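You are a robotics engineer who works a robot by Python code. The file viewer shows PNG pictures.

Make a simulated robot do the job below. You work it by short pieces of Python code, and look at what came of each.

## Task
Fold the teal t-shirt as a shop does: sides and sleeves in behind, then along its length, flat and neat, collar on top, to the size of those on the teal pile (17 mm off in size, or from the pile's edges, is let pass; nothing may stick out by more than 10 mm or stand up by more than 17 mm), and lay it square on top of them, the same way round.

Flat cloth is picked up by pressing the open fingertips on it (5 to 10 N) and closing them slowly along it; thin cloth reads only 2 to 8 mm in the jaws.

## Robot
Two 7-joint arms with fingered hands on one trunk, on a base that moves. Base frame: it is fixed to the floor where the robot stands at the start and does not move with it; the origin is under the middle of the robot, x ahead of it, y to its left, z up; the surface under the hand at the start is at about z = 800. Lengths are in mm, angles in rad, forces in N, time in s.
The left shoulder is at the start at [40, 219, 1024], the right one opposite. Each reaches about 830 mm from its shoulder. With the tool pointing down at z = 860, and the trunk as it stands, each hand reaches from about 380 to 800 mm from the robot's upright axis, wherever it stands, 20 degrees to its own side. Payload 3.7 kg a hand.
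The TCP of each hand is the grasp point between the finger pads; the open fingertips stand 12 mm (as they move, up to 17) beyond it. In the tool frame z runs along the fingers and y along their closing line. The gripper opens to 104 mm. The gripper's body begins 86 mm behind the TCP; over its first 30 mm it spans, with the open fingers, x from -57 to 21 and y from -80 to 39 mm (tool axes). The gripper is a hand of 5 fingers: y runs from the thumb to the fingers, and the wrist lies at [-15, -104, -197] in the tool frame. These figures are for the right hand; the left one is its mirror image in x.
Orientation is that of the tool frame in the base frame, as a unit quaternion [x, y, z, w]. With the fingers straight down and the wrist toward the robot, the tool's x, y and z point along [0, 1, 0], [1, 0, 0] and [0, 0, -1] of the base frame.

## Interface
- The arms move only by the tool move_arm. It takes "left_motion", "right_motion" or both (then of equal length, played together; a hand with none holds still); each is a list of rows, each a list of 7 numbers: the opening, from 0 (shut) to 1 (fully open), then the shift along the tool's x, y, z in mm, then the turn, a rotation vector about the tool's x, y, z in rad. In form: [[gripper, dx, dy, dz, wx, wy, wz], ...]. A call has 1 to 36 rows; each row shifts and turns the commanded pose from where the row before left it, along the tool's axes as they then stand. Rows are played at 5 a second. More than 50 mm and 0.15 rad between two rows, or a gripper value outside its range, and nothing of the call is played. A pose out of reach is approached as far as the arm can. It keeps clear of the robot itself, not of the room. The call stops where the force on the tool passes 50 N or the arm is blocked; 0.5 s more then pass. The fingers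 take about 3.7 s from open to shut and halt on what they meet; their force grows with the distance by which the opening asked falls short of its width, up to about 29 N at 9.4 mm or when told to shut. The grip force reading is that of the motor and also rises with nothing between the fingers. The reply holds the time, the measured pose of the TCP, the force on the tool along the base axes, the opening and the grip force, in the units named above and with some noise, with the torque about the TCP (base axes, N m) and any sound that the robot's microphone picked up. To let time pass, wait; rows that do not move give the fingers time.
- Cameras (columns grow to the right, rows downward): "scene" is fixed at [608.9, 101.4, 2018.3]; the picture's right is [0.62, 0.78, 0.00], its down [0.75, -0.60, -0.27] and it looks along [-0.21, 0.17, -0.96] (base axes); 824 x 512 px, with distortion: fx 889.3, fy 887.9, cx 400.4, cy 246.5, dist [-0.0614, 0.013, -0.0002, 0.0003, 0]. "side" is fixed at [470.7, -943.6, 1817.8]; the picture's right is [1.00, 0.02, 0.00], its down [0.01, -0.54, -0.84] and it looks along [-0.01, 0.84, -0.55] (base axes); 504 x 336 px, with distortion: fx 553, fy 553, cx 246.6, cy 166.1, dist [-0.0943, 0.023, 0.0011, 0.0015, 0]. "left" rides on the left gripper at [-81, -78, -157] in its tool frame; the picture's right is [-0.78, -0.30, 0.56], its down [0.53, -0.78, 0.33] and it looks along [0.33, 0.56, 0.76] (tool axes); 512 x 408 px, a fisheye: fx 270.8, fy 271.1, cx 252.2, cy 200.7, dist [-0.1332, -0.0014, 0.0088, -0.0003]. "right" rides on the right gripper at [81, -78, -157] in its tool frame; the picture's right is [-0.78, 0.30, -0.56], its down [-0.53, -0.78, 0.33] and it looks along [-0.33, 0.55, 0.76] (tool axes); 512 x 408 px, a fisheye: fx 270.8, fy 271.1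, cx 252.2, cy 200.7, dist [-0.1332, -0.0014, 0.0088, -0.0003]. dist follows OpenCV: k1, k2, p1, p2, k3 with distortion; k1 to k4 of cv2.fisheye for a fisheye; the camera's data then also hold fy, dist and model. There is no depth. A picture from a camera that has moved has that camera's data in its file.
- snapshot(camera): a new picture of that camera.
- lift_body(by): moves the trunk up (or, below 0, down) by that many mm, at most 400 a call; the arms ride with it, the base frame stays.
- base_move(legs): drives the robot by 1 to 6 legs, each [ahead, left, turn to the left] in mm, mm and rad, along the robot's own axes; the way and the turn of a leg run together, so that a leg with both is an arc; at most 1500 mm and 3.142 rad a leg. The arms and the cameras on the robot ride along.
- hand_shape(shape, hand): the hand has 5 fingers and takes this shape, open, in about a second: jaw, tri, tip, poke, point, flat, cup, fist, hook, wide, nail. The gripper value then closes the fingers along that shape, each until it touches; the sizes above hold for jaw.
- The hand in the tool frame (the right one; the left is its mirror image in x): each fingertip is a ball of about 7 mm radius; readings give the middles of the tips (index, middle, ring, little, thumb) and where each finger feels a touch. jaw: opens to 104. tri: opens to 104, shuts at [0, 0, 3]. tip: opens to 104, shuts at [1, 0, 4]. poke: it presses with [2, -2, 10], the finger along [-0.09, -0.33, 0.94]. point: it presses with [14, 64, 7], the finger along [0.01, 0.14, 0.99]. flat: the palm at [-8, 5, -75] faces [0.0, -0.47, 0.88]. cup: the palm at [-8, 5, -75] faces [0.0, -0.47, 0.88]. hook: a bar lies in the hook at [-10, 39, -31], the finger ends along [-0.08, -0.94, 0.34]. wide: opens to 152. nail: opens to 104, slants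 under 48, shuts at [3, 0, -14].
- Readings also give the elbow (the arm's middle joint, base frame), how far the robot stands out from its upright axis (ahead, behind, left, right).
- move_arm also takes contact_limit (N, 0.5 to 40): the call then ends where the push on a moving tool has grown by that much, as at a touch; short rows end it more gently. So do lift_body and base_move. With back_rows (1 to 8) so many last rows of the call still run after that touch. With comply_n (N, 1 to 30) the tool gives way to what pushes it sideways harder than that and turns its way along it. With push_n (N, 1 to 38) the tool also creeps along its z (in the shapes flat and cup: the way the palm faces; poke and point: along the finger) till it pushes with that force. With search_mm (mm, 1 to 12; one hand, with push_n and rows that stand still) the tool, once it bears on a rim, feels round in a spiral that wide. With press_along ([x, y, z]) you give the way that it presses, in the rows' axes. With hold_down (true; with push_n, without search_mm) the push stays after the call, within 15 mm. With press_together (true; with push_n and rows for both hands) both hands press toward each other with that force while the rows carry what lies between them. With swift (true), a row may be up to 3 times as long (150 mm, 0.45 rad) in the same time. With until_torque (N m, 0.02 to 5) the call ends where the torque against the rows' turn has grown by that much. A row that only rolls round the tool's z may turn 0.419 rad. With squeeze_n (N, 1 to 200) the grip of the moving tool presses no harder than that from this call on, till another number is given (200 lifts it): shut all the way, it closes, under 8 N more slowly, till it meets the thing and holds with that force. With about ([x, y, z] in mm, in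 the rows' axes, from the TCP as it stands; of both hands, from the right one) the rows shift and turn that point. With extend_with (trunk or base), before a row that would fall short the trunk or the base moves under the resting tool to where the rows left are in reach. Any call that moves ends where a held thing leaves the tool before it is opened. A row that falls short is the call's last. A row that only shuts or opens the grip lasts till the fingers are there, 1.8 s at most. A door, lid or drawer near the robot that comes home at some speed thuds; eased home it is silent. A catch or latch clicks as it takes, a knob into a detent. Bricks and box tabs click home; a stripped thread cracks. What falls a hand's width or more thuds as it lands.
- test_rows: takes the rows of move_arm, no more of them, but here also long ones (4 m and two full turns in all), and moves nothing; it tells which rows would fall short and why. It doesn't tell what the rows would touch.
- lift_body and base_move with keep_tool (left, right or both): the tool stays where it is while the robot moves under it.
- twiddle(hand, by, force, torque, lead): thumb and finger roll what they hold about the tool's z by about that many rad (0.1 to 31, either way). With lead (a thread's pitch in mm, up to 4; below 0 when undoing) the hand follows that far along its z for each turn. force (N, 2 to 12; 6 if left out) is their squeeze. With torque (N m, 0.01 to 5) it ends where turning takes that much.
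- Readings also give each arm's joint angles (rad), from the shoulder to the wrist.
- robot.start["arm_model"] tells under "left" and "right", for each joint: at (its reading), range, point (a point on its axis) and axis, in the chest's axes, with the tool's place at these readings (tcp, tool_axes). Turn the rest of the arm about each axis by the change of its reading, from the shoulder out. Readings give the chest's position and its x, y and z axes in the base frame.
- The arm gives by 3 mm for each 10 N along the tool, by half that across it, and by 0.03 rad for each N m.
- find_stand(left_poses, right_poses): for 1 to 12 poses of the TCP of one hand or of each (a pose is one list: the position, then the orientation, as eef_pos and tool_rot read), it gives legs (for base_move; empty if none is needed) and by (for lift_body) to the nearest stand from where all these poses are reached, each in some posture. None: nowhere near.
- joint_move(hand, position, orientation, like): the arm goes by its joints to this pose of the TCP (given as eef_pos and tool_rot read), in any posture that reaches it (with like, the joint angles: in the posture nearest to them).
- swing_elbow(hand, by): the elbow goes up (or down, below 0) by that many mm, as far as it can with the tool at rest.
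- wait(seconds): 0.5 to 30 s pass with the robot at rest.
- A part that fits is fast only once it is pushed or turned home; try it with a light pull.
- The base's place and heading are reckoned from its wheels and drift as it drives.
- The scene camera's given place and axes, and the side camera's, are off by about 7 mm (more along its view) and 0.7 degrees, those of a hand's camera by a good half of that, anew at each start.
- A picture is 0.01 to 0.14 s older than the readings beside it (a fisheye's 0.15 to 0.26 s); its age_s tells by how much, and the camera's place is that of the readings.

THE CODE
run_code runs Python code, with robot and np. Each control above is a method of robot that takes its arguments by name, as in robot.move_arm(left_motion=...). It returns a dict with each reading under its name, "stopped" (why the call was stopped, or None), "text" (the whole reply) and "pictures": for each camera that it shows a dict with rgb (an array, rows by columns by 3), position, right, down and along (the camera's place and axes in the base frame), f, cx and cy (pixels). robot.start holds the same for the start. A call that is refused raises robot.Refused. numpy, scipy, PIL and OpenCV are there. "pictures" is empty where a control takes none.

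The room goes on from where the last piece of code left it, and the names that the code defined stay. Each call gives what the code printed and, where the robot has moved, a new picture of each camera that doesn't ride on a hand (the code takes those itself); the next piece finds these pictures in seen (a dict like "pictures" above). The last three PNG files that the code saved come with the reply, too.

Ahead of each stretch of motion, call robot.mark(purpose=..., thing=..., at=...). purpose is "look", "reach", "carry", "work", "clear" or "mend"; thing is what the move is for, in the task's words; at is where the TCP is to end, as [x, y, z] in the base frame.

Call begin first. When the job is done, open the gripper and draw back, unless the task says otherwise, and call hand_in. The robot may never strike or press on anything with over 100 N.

Request:
begin()

```text
The code runs in /workdir/runs/start0.
t: 0.0
left_eef_pos: [360.0, 467.8, 1117.6]
left_tool_rot: [0.708, 0.706, -0.005, -0.002]
left_wrist_force: [0.0, 0.0, 0.0]
left_ft_torque: [0.0, 0.0, 0.0]
left_opening: 103.6
left_grip_force: 0.0
left_shape: jaw
left_fingertips: [[-6.2, 57.6, 2.7], [11.2, 58.2, 3.8], [27.3, 59.8, 0.5], [41.9, 57.0, -18.2], [0.0, -59.4, 2.4]]
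left_joint angles: [0.106, 1.829, 0.665, 1.623, 1.803, -1.676, 0.208]
left_elbow: [46.0, 523.0, 1117.9]
right_eef_pos: [427.7, 20.3, 1037.2]
right_tool_rot: [0.706, 0.708, -0.004, 0.002]
right_wrist_force: [0.0, 0.0, 0.0]
right_ft_torque: [0.0, 0.0, 0.0]
right_opening: 103.6
right_grip_force: 0.3
right_shape: jaw
right_fingertips: [[6.5, 58.2, 2.4], [-10.9, 59.2, 3.7], [-28.0, 59.7, 0.1], [-43.1, 57.2, -19.0], [0.2, -59.0, 2.1]]
right_joint angles: [2.11, 0.271, -1.452, 1.768, -1.653, 1.681, -1.66]
right_elbow: [305.9, -285.1, 1185.2]
trunk travel left (down, up): [-261.0, 211.0]
robot x, y, heading: [-0.6, 1.7, 0.005]
stands out: [500.0, 420.0, 590.0, 340.0]
chest position: [0.6, 2.0, 1022.9]
chest axes: [[1.0, 0.0, -0.0006], [0.0, 1.0, -0.0021], [0.0006, 0.0021, 1.0]]
at 0 s; pictures: scene, side
```

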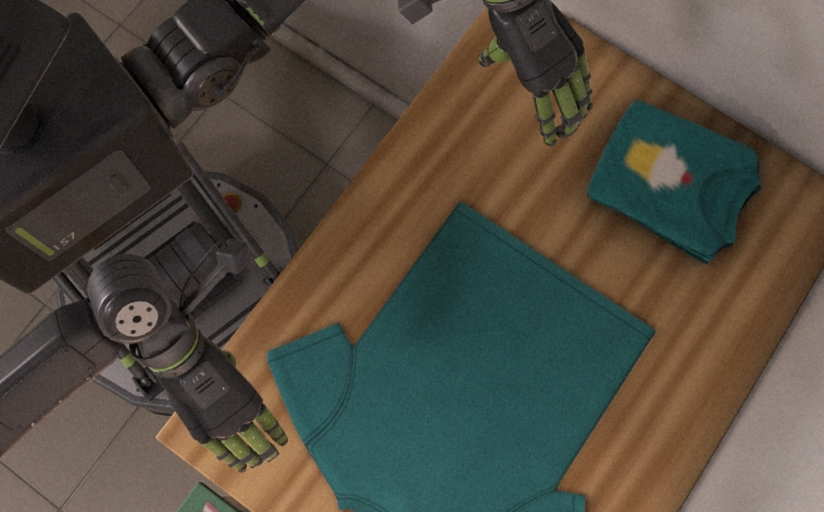

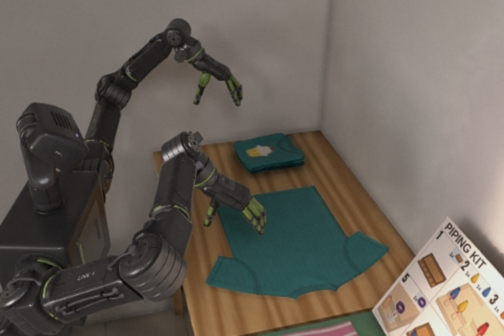

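```python
import cv2, json
from PIL import Image
st=robot.start
print(st.keys())
for k,v in st.items():
    if k not in('pictures',): print(k, v)
for c,p in st['pictures'].items():
    print(c,{k:v for k,v in p.items() if k!='rgb'})
def save(p,name,s=2):
    im=Image.fromarray(np.asarray(p['rgb']).astype(np.uint8))
    im=im.resize((int(im.width*s),int(im.height*s)),Image.LANCZOS); im.save(name)
P={}
for c in ['left','right','scene','side']:
    r=robot.snapshot(camera=c)
    P[c]=r['pictures'][c]
    print(c,{k:v for k,v in P[c].items() if k!='rgb'})
save(P['left'],'l.png'); save(P['right'],'r.png'); save(P['scene'],'s.png')
```

```text
dict_keys(['stopped', 'text', 't', 'left_eef_pos', 'left_tool_rot', 'left_wrist_force', 'left_ft_torque', 'left_opening', 'left_grip_force', 'left_shape', 'left_fingertips', 'left_joint angles', 'left_elbow', 'right_eef_pos', 'right_tool_rot', 'right_wrist_force', 'right_ft_torque', 'right_opening', 'right_grip_force', 'right_shape', 'right_fingertips', 'right_joint angles', 'right_elbow', 'trunk travel left (down, up)', 'robot x, y, heading', 'stands out', 'chest position', 'chest axes', 'pictures', 'arm_model'])
stopped None
text t: 0.0
left_eef_pos: [360.0, 467.8, 1117.6]
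left_tool_rot: [0.708, 0.706, -0.005, -0.002]
left_wrist_force: [0.0, 0.0, 0.0]
left_ft_torque: [0.0, 0.0, 0.0]
left_opening: 103.6
left_grip_force: 0.0
left_shape: jaw
left_fingertips: [[-6.2, 57.6, 2.7], [11.2, 58.2, 3.8], [27.3, 59.8, 0.5], [41.9, 57.0, -18.2], [0.0, -59.4, 2.4]]
left_joint angles: [0.106, 1.829, 0.665, 1.623, 1.803, -1.676, 0.208]
left_elbow: [46.0, 523.0, 1117.9]
right_eef_pos: [427.7, 20.3, 1037.2]
right_tool_rot: [0.706, 0.708, -0.004, 0.002]
right_wrist_force: [0.0, 0.0, 0.0]
right_ft_torque: [0.0, 0.0, 0.0]
right_opening: 103.6
right_grip_force: 0.3
right_shape: jaw
right_fingertips: [[6.5, 58.2, 2.4], [-10.9, 59.2, 3.7], [-28.0, 59.7, 0.1], [-43.1, 57.2, -19.0], [0.2, -59.0, 2.1]]
right_joint angles: [2.11, 0.271, -1.452, 1.768, -1.653, 1.681, -1.66]
right_elbow: [305.9, -285.1, 1185.2]
trunk travel left (down, up): [-261.0, 211.0]
robot x, y, heading: [-0.6, 1.7, 0.005]
stands out: [500.0, 420.0, 590.0, 340.0]
chest position: [0.6, 2.0, 1022.9]
chest axes: [[1.0, 0.0, -0.0006], [0.0, 1.0, -0.0021], [0.0006, 0.0021, 1.0]]
t 0.0
left_eef_pos [360.0, 467.8, 1117.6]
left_tool_rot [0.708, 0.706, -0.005, -0.002]
left_wrist_force [0.0, 0.0, 0.0]
left_ft_torque [0.0, 0.0, 0.0]
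left_opening 103.6
left_grip_force 0.0
left_shape jaw
left_fingertips [[-6.2, 57.6, 2.7], [11.2, 58.2, 3.8], [27.3, 59.8, 0.5], [41.9, 57.0, -18.2], [0.0, -59.4, 2.4]]
left_joint angles [0.106, 1.829, 0.665, 1.623, 1.803, -1.676, 0.208]
left_elbow [46.0, 523.0, 1117.9]
right_eef_pos [427.7, 20.3, 1037.2]
right_tool_rot [0.706, 0.708, -0.004, 0.002]
right_wrist_force [0.0, 0.0, 0.0]
right_ft_torque [0.0, 0.0, 0.0]
right_opening 103.6
right_grip_force 0.3
right_shape jaw
right_fingertips [[6.5, 58.2, 2.4], [-10.9, 59.2, 3.7], [-28.0, 59.7, 0.1], [-43.1, 57.2, -19.0], [0.2, -59.0, 2.1]]
right_joint angles [2.11, 0.271, -1.452, 1.768, -1.653, 1.681, -1.66]
right_elbow [305.9, -285.1, 1185.2]
trunk travel left (down, up) [-261.0, 211.0]
robot x, y, heading [-0.6, 1.7, 0.005]
stands out [500.0, 420.0, 590.0, 340.0]
chest position [0.6, 2.0, 1022.9]
chest axes [[1.0, 0.0, -0.0006], [0.0, 1.0, -0.0021], [0.0006, 0.0021, 1.0]]
arm_model {'left': {'at': [0.10612, 1.82928, 0.6648, 1.62246, 1.80327, -1.67517, 0.20839], 'range': [[-1.15192, 2.96706], [-0.40143, 2.56563], [-2.56563, 2.56563], [0.03491, 2.51327], [-2.86234, 2.86234], [-2.00713, 2.00713], [-3.00197, 3.00197]], 'point': [[39.4, 148.5, 0.9], [39.4, 217.0, 1.1], [36.8, 309.0, 25.4], [45.2, 520.3, 95.9], [112.8, 519.9, 163.7], [256.1, 478.3, 295.6], [288.8, 478.3, 251.4]], 'axis': [[0.0, -1.0, -0.0021], [0.9943, -0.0002, 0.1065], [0.0272, -0.9662, -0.2562], [0.6944, 0.2027, -0.6905], [-0.7195, 0.2087, -0.6624], [-0.1696, -0.9777, -0.1239], [-0.5948, 0.0013, 0.8039]], 'slides': [False, False, False, False, False, False, False], 'tcp': [358.7, 463.2, 97.4], 'tool_axes': [[0.0033, 1.0, 0.0008], [1.0, -0.0033, -0.0088], [-0.0088, 0.0008, -1.0]]}, 'right': {'at': [2.10993, 0.27, -1.45281, 1.76837, -1.65283, 1.68128, -1.65963], 'range':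 [[-1.15192, 2.96706], [-0.40143, 2.56563], [-2.56563, 2.56563], [0.03491, 2.51327], [-2.86234, 2.86234], [-2.00713, 2.00713], [-3.00197, 3.00197]], 'point': [[39.4, -152.8, 0.3], [39.4, -221.3, 0.2], [118.1, -246.8, 47.2], [305.0, -287.1, 161.8], [322.0, -195.8, 185.3], [322.3, 1.4, 212.7], [355.3, 1.4, 168.7]], 'axis': [[0.0, -1.0, -0.0021], [0.5138, 0.0018, -0.8579], [0.8268, -0.2678, 0.4946], [-0.5372, -0.1152, 0.8356], [0.0014, 0.9905, 0.1374], [-0.7966, 0.0841, -0.5986], [0.6007, -0.0013, -0.7995]], 'slides': [False, False, False, False, False, False, False], 'tcp': [426.4, 16.0, 15.2], 'tool_axes': [[-0.0029, 1.0, -0.0037], [1.0, 0.0029, -0.0014], [-0.0014, -0.0038, -1.0]]}}
scene {'position': array([ 608.9,  101.4, 2018.3]), 'right': array([0.6206, 0.7842, 0.    ]), 'down': array([ 0.7542, -0.5969, -0.2736]), 'along': array([-0.2145,  0.1698, -0.9619]), 'f': 889.3, 'cx': 400.4, 'cy': 246.5, 'fy': 887.9, 'dist': array([-0.0614,  0.013 , -0.0002,  0.0003,  0.    ]), 'model': 'radial', 'age_s': 0.039}
right {'position': array([ 349. ,  102.1, 1192.9]), 'right': array([ 0.2988, -0.771 ,  0.5623]), 'down': array([-0.7763, -0.5391, -0.3266]), 'along': array([ 0.555 , -0.339 , -0.7597]), 'f': 270.8, 'cx': 252.2, 'cy': 200.7, 'fy': 271.1, 'dist': array([-0.1332, -0.0014,  0.0088, -0.0003]), 'model': 'fisheye', 'age_s': 0.244}
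left {'position': array([ 282.6,  388.1, 1274.1]), 'right': array([-0.3045, -0.7769, -0.5511]), 'down': array([-0.7776,  0.5369, -0.3271]), 'along': array([ 0.5501,  0.3289, -0.7676]), 'f': 270.8, 'cx': 252.2, 'cy': 200.7, 'fy': 271.1, 'dist': array([-0.1332, -0.0014,  0.0088, -0.0003]), 'model': 'fisheye', 'age_s': 0.175}
side {'position': array([ 470.7, -943.6, 1817.8]), 'right': array([0.9998, 0.0174, 0.    ]), 'down': array([ 0.0095, -0.5449, -0.8384]), 'along': array([-0.0146,  0.8383, -0.545 ]), 'f': 553.0, 'cx': 246.6, 'cy': 166.1, 'fy': 553.0, 'dist': array([-0.0943,  0.023 ,  0.0011,  0.0015,  0.    ]), 'model': 'radial', 'age_s': 0.043}
left {'position': array([ 282.6,  388.1, 1274.1]), 'right': array([-0.3045, -0.7769, -0.5511]), 'down': array([-0.7776,  0.5369, -0.3271]), 'along': array([ 0.5501,  0.3289, -0.7676]), 'f': 270.8, 'cx': 252.2, 'cy': 200.7, 'fy': 271.1, 'dist': array([-0.1332, -0.0014,  0.0088, -0.0003]), 'model': 'fisheye', 'age_s': 0.175}
right {'position': array([ 349. ,  102.1, 1192.9]), 'right': array([ 0.2988, -0.771 ,  0.5623]), 'down': array([-0.7763, -0.5391, -0.3266]), 'along': array([ 0.555 , -0.339 , -0.7597]), 'f': 270.8, 'cx': 252.2, 'cy': 200.7, 'fy': 271.1, 'dist': array([-0.1332, -0.0014,  0.0088, -0.0003]), 'model': 'fisheye', 'age_s': 0.244}
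scene {'position': array([ 608.9,  101.4, 2018.3]), 'right': array([0.6206, 0.7842, 0.    ]), 'down': array([ 0.7542, -0.5969, -0.2736]), 'along': array([-0.2145,  0.1698, -0.9619]), 'f': 889.3, 'cx': 400.4, 'cy': 246.5, 'fy': 887.9, 'dist': array([-0.0614,  0.013 , -0.0002,  0.0003,  0.    ]), 'model': 'radial', 'age_s': 0.039}
side {'position': array([ 470.7, -943.6, 1817.8]), 'right': array([0.9998, 0.0174, 0.    ]), 'down': array([ 0.0095, -0.5449, -0.8384]), 'along': array([-0.0146,  0.8383, -0.545 ]), 'f': 553.0, 'cx': 246.6, 'cy': 166.1, 'fy': 553.0, 'dist': array([-0.0943,  0.023 ,  0.0011,  0.0015,  0.    ]), 'model': 'radial', 'age_s': 0.043}
at 0 s; pictures: l.png, r.png, s.png
```

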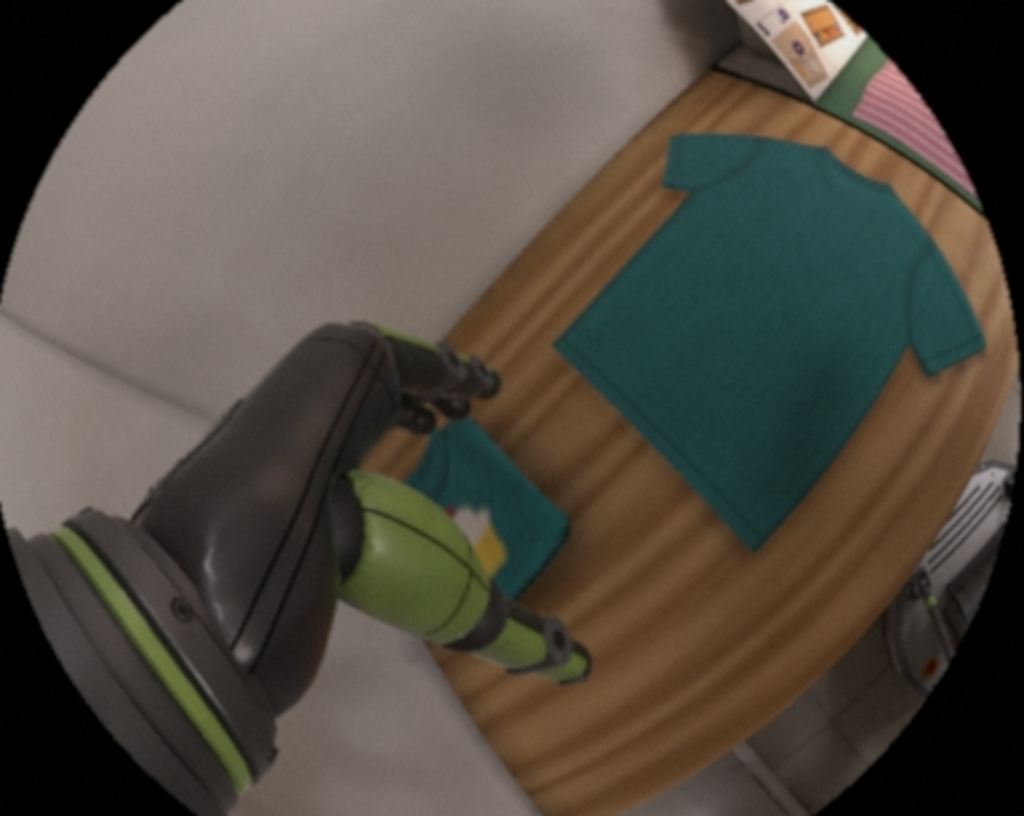

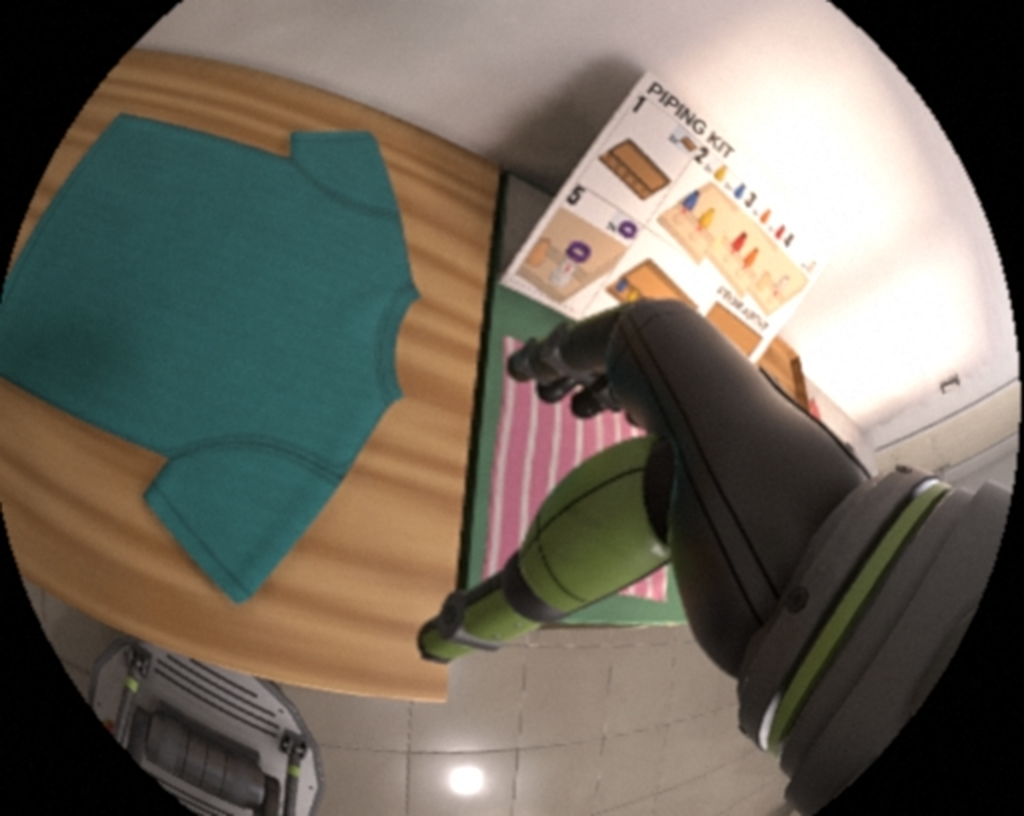

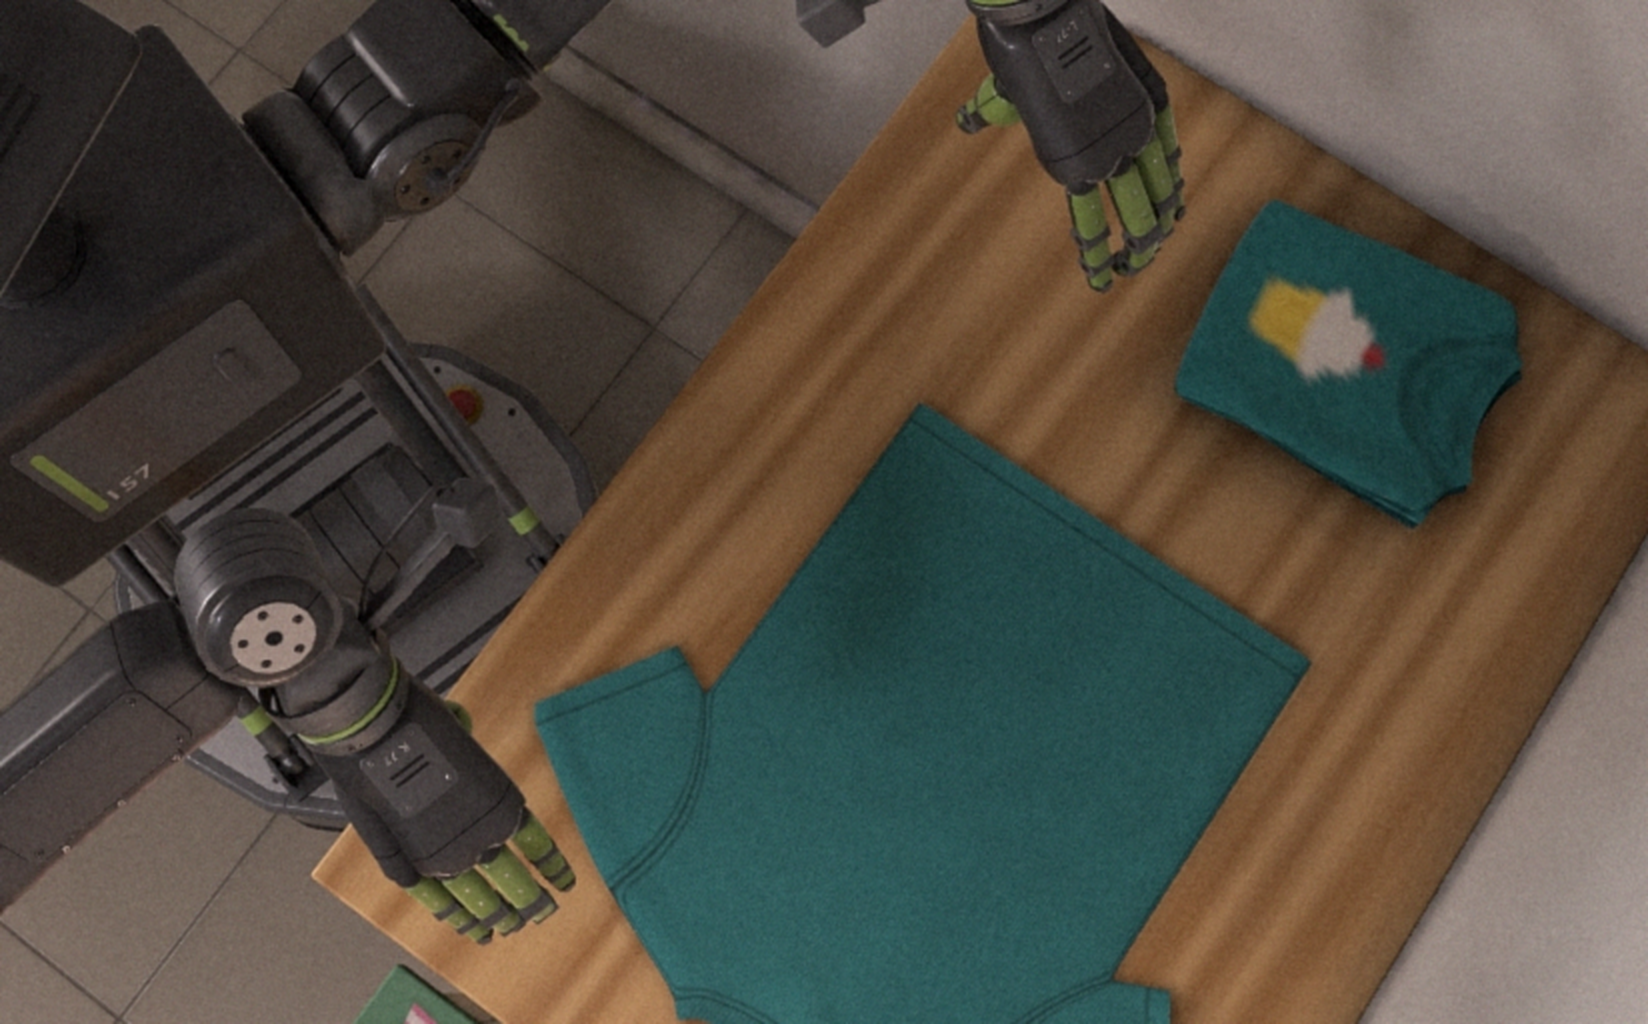

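```python
from scipy.spatial.transform import Rotation as Rot
def Rm(p): return np.array([p['right'],p['down'],p['along']],float)
def proj(p,X):
    X=np.atleast_2d(np.asarray(X,float))
    c=(X-np.array(p['position']))@Rm(p).T
    d=np.array(p['dist'],float)
    if p['model']=='fisheye':
        r=np.hypot(c[:,0],c[:,1]); th=np.arctan2(r,c[:,2])
        td=th*(1+d[0]*th**2+d[1]*th**4+d[2]*th**6+d[3]*th**8)
        s=td/np.maximum(r,1e-9); x=c[:,0]*s; y=c[:,1]*s
    else:
        a=c[:,0]/c[:,2]; b=c[:,1]/c[:,2]; r2=a*a+b*b
        k=1+d[0]*r2+d[1]*r2**2+d[4]*r2**3
        x=a*k+2*d[2]*a*b+d[3]*(r2+2*a*a); y=b*k+d[2]*(r2+2*b*b)+2*d[3]*a*b
    return np.stack([p['f']*x+p['cx'],p['fy']*y+p['cy']],1)
def ray(p,uv):
    uv=np.atleast_2d(np.asarray(uv,float))
    K=np.array([[p['f'],0,p['cx']],[0,p['fy'],p['cy']],[0,0,1]]); d=np.array(p['dist'],float)
    if p['model']=='fisheye':
        x=(uv[:,0]-p['cx'])/p['f']; y=(uv[:,1]-p['cy'])/p['fy']; td=np.hypot(x,y); th=td.copy()
        for _ in range(30):
            f=th*(1+d[0]*th**2+d[1]*th**4+d[2]*th**6+d[3]*th**8)-td
            fp=1+3*d[0]*th**2+5*d[1]*th**4+7*d[2]*th**6+9*d[3]*th**8
            th-=f/fp
        s=np.sin(th)/np.maximum(td,1e-9); v=np.stack([x*s,y*s,np.cos(th)],1)
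    else:
        n=cv2.undistortPoints(uv.reshape(-1,1,2),K,d).reshape(-1,2); v=np.c_[n,np.ones(len(n))]
    v=v@Rm(p); return v/np.linalg.norm(v,axis=1,keepdims=True)
def hit(p,uv,z):
    v=ray(p,uv); o=np.array(p['position']); t=(z-o[2])/v[:,2]; return o+v*t[:,None]
def tri(obs):
    A=np.zeros((3,3));b=np.zeros(3)
    for p,uv in obs:
        v=ray(p,uv)[0]; M=np.eye(3)-np.outer(v,v); A+=M; b+=M@np.array(p['position'])
    X=np.linalg.solve(A,b); return X,[np.round(proj(p,X)[0]-uv,1) for p,uv in obs]
def ortho(p,z,xr=(250,1050),yr=(-300,800),s=1.2,grid=50,name=None,gain=1.3):
    # up = +x, left = +y
    H=int((xr[1]-xr[0])*s); W=int((yr[1]-yr[0])*s)
    xs=xr[1]-(np.arange(H)+.5)/s; ys=yr[1]-(np.arange(W)+.5)/s
    XX,YY=np.meshgrid(xs,ys,indexing='ij')
    uv=proj(p,np.stack([XX.ravel(),YY.ravel(),np.full(XX.size,z)],1)).astype(np.float32)
    im=cv2.remap(np.asarray(p['rgb']).astype(np.uint8),uv[:,0].reshape(H,W),uv[:,1].reshape(H,W),cv2.INTER_CUBIC)
    im=np.clip(im.astype(float)*gain,0,255).astype(np.uint8)
    if grid:
        ov=im.copy()
        for x in range(int(np.ceil(xr[0]/grid)*grid),int(xr[1]),grid):
            r=int((xr[1]-x)*s); cv2.line(ov,(0,r),(W,r),(255,255,255),1); cv2.putText(im,str(x),(2,r-2),0,0.4,(255,255,0),1);cv2.putText(ov,str(x),(2,r-2),0,0.4,(255,255,0),1)
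        for y in range(int(np.ceil(yr[0]/grid)*grid),int(yr[1]),grid):
            c=int((yr[1]-y)*s); cv2.line(ov,(c,0),(c,H),(255,255,255),1); cv2.putText(im,str(y),(c+2,12),0,0.4,(255,255,0),1);cv2.putText(ov,str(y),(c+2,12),0,0.4,(255,255,0),1)
        im=cv2.addWeighted(im,0.75,ov,0.25,0)
    if name: Image.fromarray(im).save(name)
    return im
def avg(cam,n=6):
    ps=[robot.snapshot(camera=cam)['pictures'][cam] for _ in range(n)]
    q=dict(ps[-1]); q['rgb']=np.mean([np.asarray(p['rgb'],float) for p in ps],0).round().astype(np.uint8); return q
P0={c:avg(c) for c in ['scene','side','left','right']}
ortho(P0['scene'],800,name='o1.png'); ortho(P0['side'],800,name='o2.png'); save(P0['side'],'side.png',3)
```

```text
at 0 s; pictures: o1.png, o2.png, side.png
```

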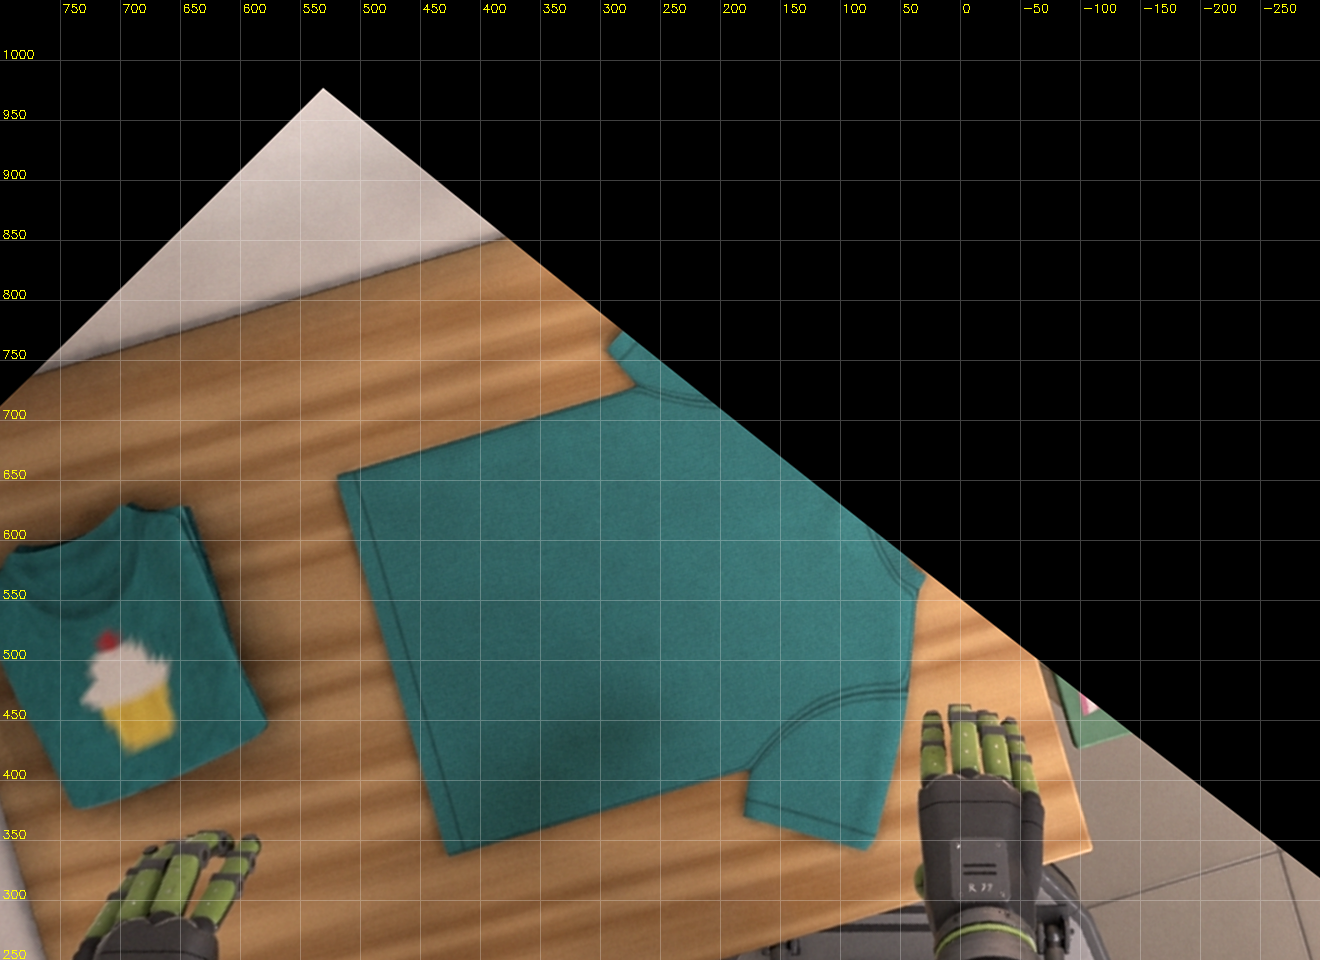

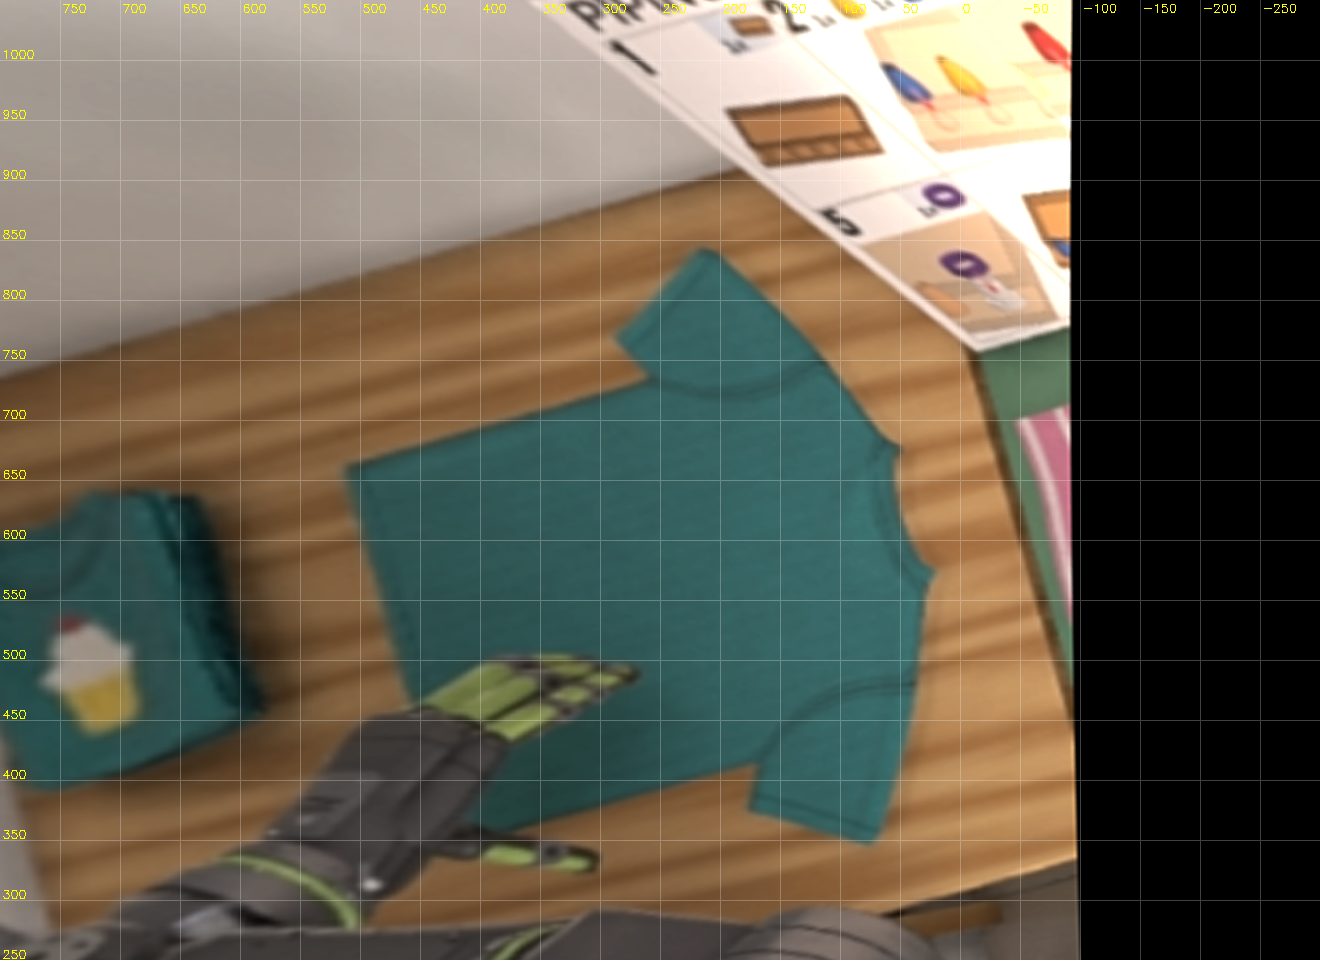

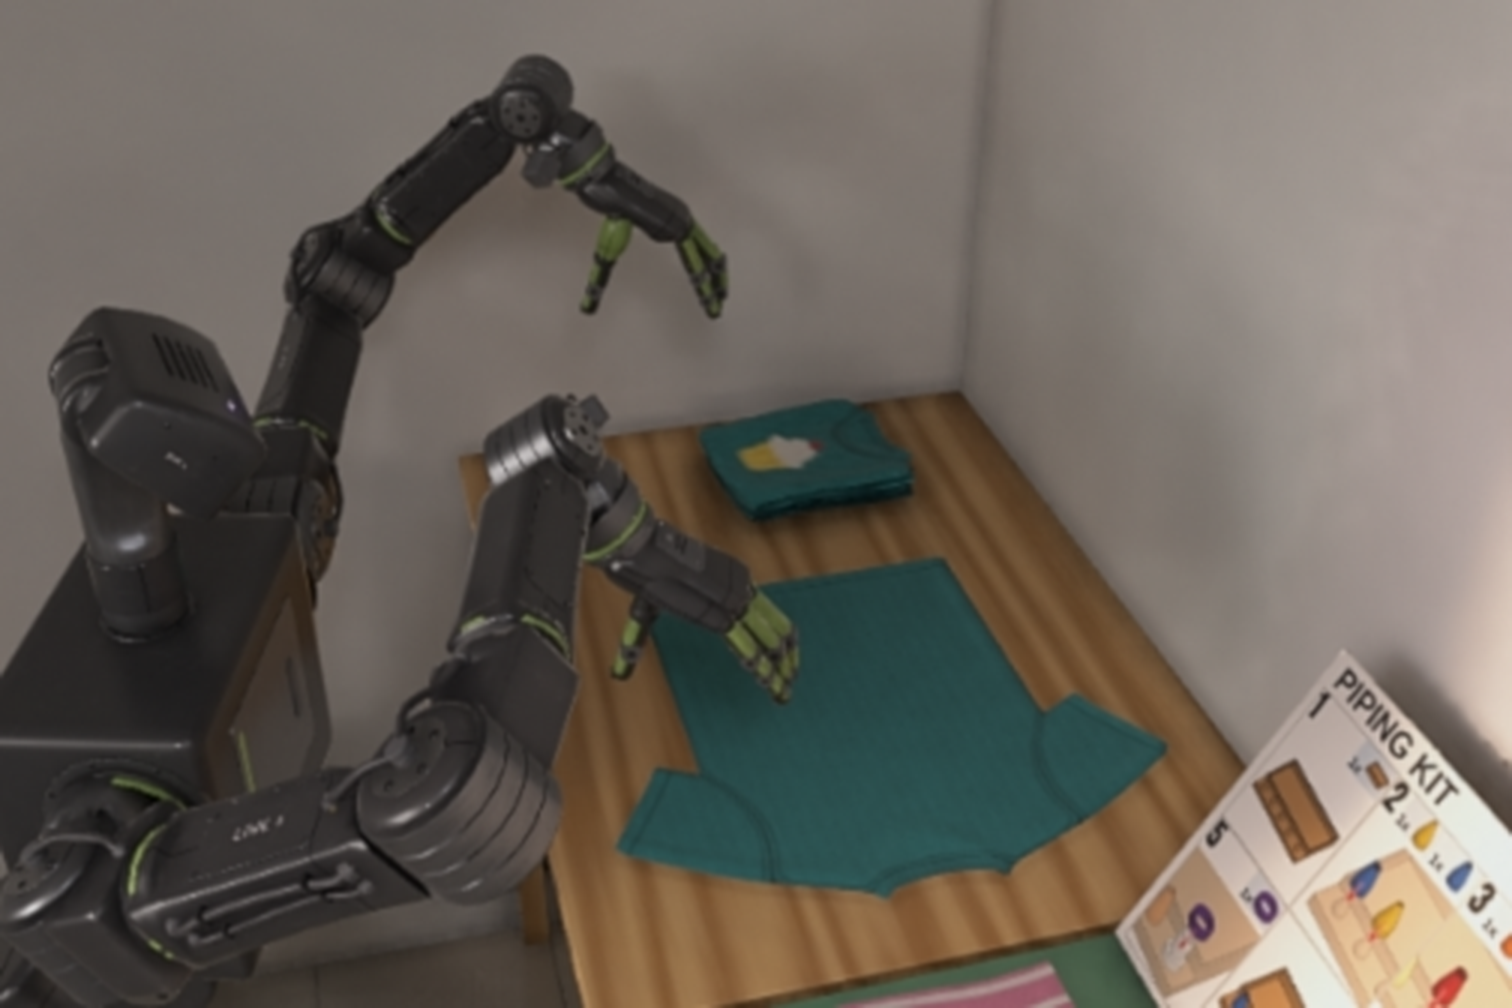

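```python
def crop(p,box,s,name,gain=1.5,tick=10):
    x0,y0,x1,y1=box
    im=np.asarray(p['rgb']).astype(np.uint8)[y0:y1,x0:x1]
    im=cv2.resize(im,None,fx=s,fy=s,interpolation=cv2.INTER_CUBIC)
    im=np.clip(im*float(gain),0,255).astype(np.uint8)
    for u in range(int(np.ceil(x0/tick)*tick),x1,tick):
        c=int((u-x0+.5)*s); cv2.line(im,(c,0),(c,6),(255,255,0),1); cv2.putText(im,str(u),(c-10,18),0,0.35,(255,255,0),1)
    for v in range(int(np.ceil(y0/tick)*tick),y1,tick):
        r=int((v-y0+.5)*s); cv2.line(im,(0,r),(6,r),(255,255,0),1); cv2.putText(im,str(v),(8,r+4),0,0.35,(255,255,0),1)
    Image.fromarray(im).save(name)
crop(P0['scene'],(570,85,780,280),5,'c1.png',1.9)
crop(P0['side'],(220,120,320,190),10,'c2.png',2.0)
crop(P0['left'],(190,190,310,320),8,'c3.png',2.2)
```

```text
at 0 s; pictures: c1.png, c2.png, c3.png
```

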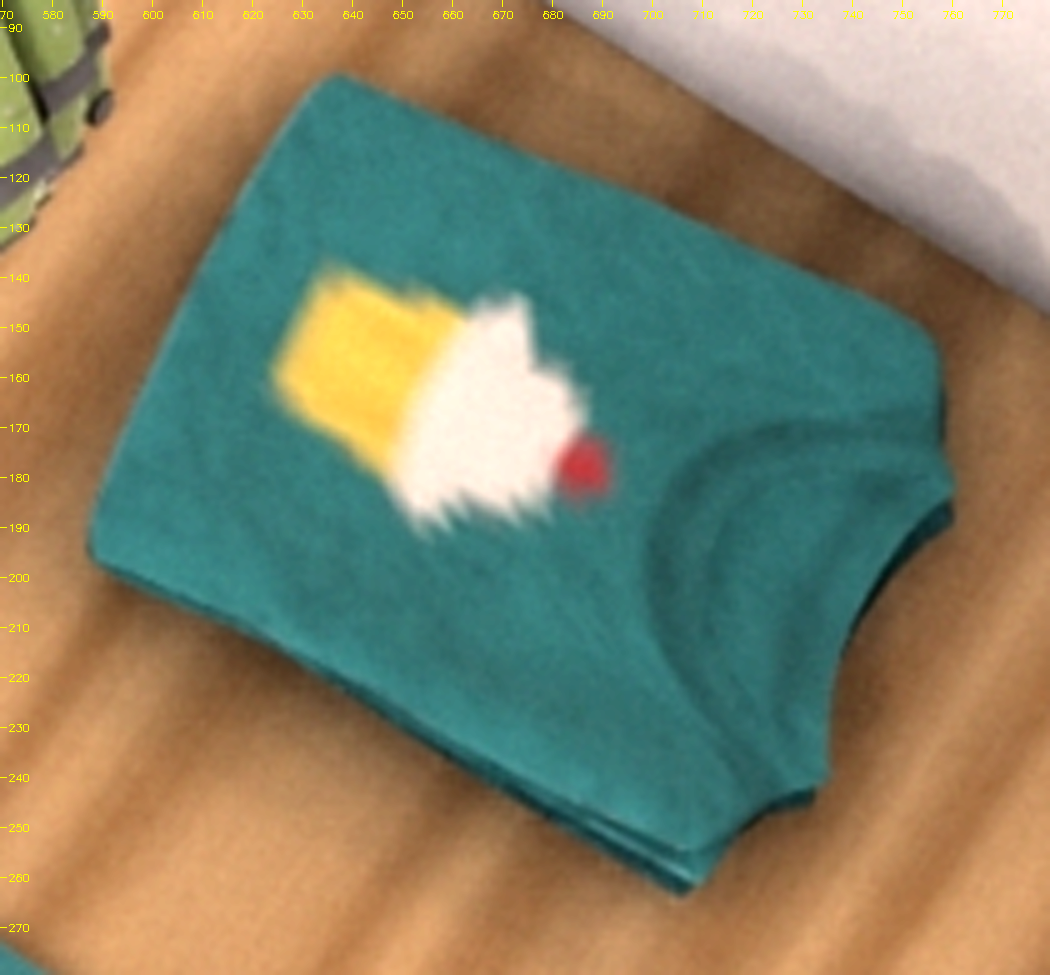

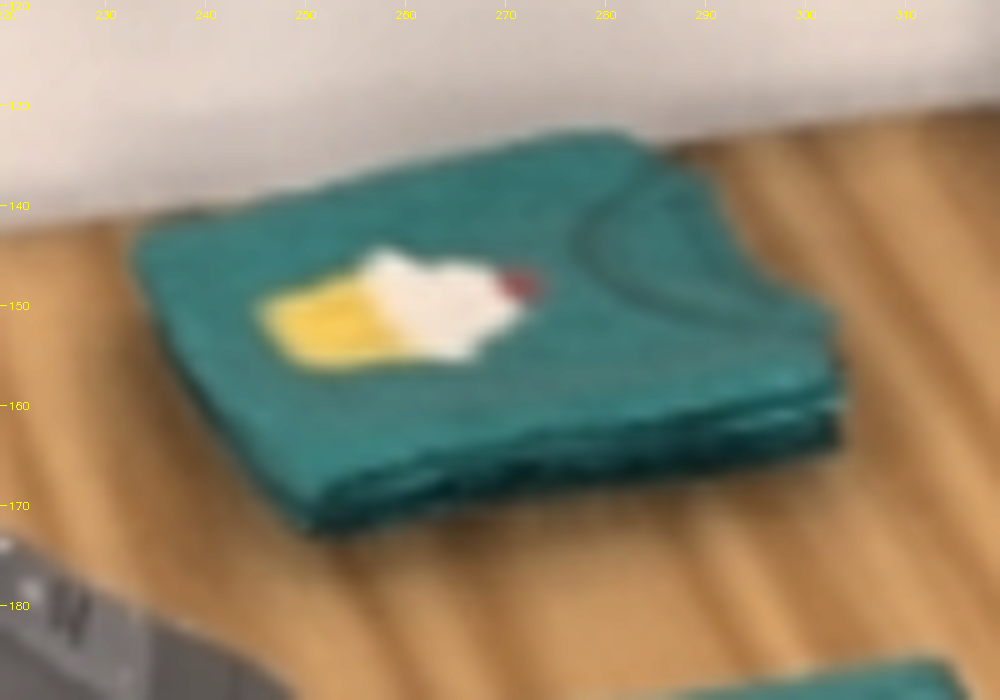

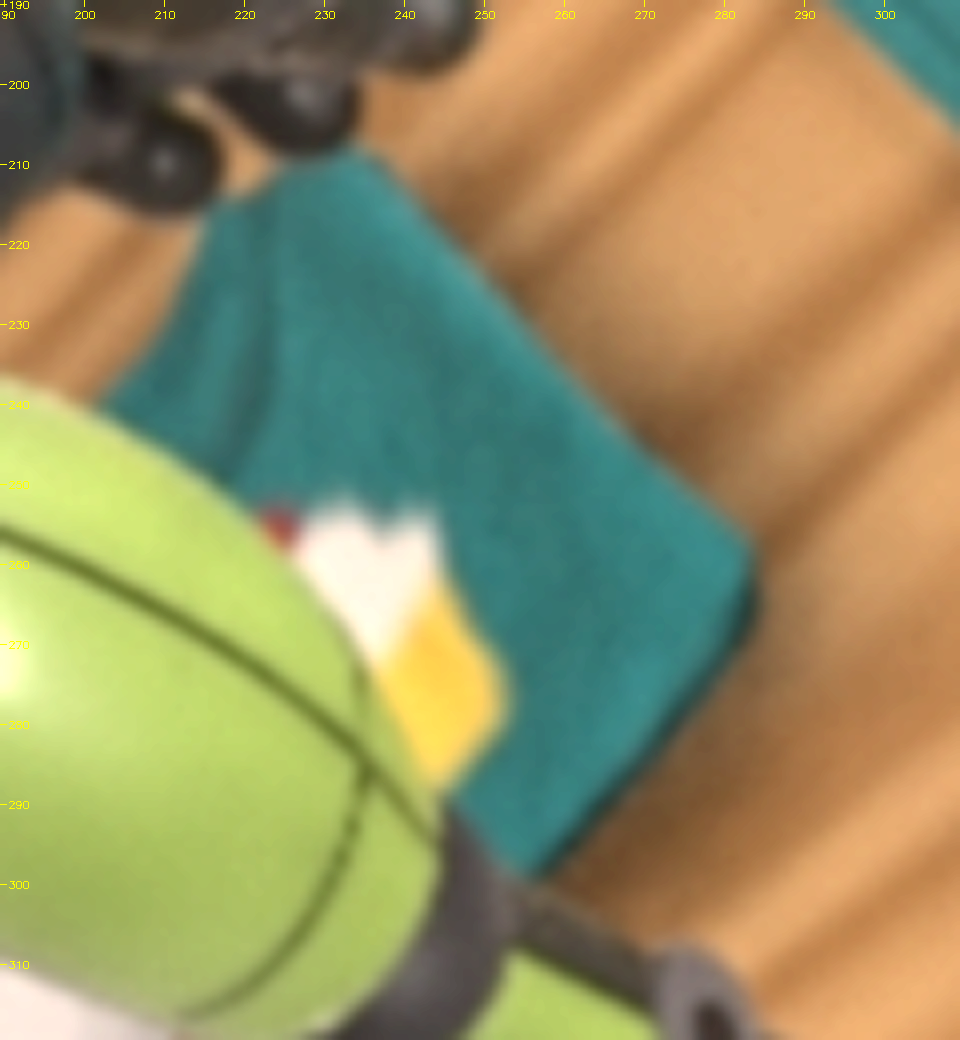

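```python
def tealness(p):
    im=np.asarray(p['rgb'],float)
    return (im[...,1]+im[...,2])/2-im[...,0], im.sum(2)/3
def mask(p,thr=0.0):
    t,b=tealness(p); im=np.asarray(p['rgb'],float)
    return ((t/(b+5))>0.12)&(im[...,2]>0.75*im[...,1])
for c in P0:
    p=P0[c]; t,b=tealness(p)
    s=4
    tt=cv2.resize(t,None,fx=s,fy=s,interpolation=cv2.INTER_CUBIC)
    bb=cv2.resize(np.asarray(p['rgb'],np.float32),None,fx=s,fy=s,interpolation=cv2.INTER_CUBIC)
    m=((tt>-8)&(bb[...,1]>bb[...,0]*1.0)&(bb[...,2]>0.7*bb[...,1])&(bb[...,1]-bb[...,0]>3)).astype(np.uint8)
    m=cv2.morphologyEx(m,cv2.MORPH_OPEN,np.ones((5,5)))
    cs,_=cv2.findContours(m,cv2.RETR_EXTERNAL,cv2.CHAIN_APPROX_NONE)
    big=max(cs,key=cv2.contourArea)
    ap=cv2.approxPolyDP(big,8,True)[:,0]
    uv=(ap+.5)/s-.5
    print(c)
    for a,X in zip(uv,hit(p,uv,802)): print(np.round(a,1),np.round(X[:2]))
ortho(P0['left'],802,xr=(150,950),yr=(-200,850),name='o1.png');ortho(P0['right'],802,xr=(150,950),yr=(-400,650),name='o2.png',gain=1)
```

```text
scene
[267.1 352.1] [343.  78.]
[268.1 364.6] [357.  69.]
[289.1 415.1] [431.  51.]
[332.9 490.4] [546.  37.]
[339.1 508.9] [570.  29.]
[353.9 511.4] [585.  42.]
[584.6 511.4] [774. 281.]
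[583.6 495.4] [758. 293.]
[557.4 490.1] [731. 271.]
[556.1 487.1] [727. 272.]
[654.1 330.4] [652. 518.]
[470.9 207.4] [355. 432.]
[459.1 202.1] [338. 424.]
[353.6 344.9] [408. 178.]
[335.9 323.4] [369. 177.]
side
[387.9 247.6] [841. 213.]
[358.9 231.1] [771. 283.]
[346.1 236.1] [731. 260.]
[313.4 186.1] [659. 505.]
[255.9 194.1] [475. 459.]
[251.4 197.4] [461. 441.]
[264.9 212.6] [502. 365.]
[264.6 223.6] [501. 313.]
[260.1 233.4] [488. 269.]
[239.4 210.1] [426. 376.]
[221.9 202.9] [371. 411.]
[217.1 206.1] [358. 395.]
[232.1 256.9] [412. 169.]
[218.4 256.1] [375. 172.]
[205.4 282.4] [348.  72.]
[237.1 291.1] [430.  43.]
[294.9 298.6] [573.  20.]
[312.9 290.4] [620.  49.]
[335.6 289.9] [677.  51.]
[368.6 267.6] [774. 133.]
left
[338.9  67.1] [821. 212.]
[334.6  70.6] [818. 230.]
[331.1  91.9] [757. 285.]
[343.6  97.6] [717. 272.]
[277.1 173.4] [644. 510.]
[377.4 274.6] [338. 421.]
[417.9 227.4] [368. 312.]
[453.6 173.1] [405. 179.]
[465.6 187.1] [365. 172.]
[488.9 175.6] [342.  94.]
[491.9 169.6] [346.  75.]
[470.9 126.6] [452.  48.]
[444.1  92.1] [564.  34.]
[426.9  85.6] [607.  62.]
[411.6  73.6] [663.  66.]
[374.6  67.4] [747. 135.]
right
[60.4 56.9] [656. 497.]
[35.1 86.1] [557. 472.]
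[  0.4 140.9] [420. 439.]
[ -0.4 187.6] [361. 362.]
[ 82.4 227.9] [418. 166.]
[ 72.4 249.9] [379. 164.]
[ 99.1 282.9] [362. 104.]
[119.6 301.1] [354.  65.]
[128.9 293.9] [373.  56.]
[154.9 261.9] [439.  40.]
[190.9 206.4] [553.  27.]
[200.4 197.9] [577.  19.]
[196.9 185.4] [594.  35.]
[197.4 168.6] [623.  49.]
[208.6 146.4] [680.  53.]
[198.9 105.1] [757. 119.]
[187.9  70.6] [833. 196.]
[183.1  65.6] [839. 215.]
[147.4  65.6] [772. 279.]
[142.4  78.4] [730. 259.]
at 0 s; pictures: o1.png, o2.png
```

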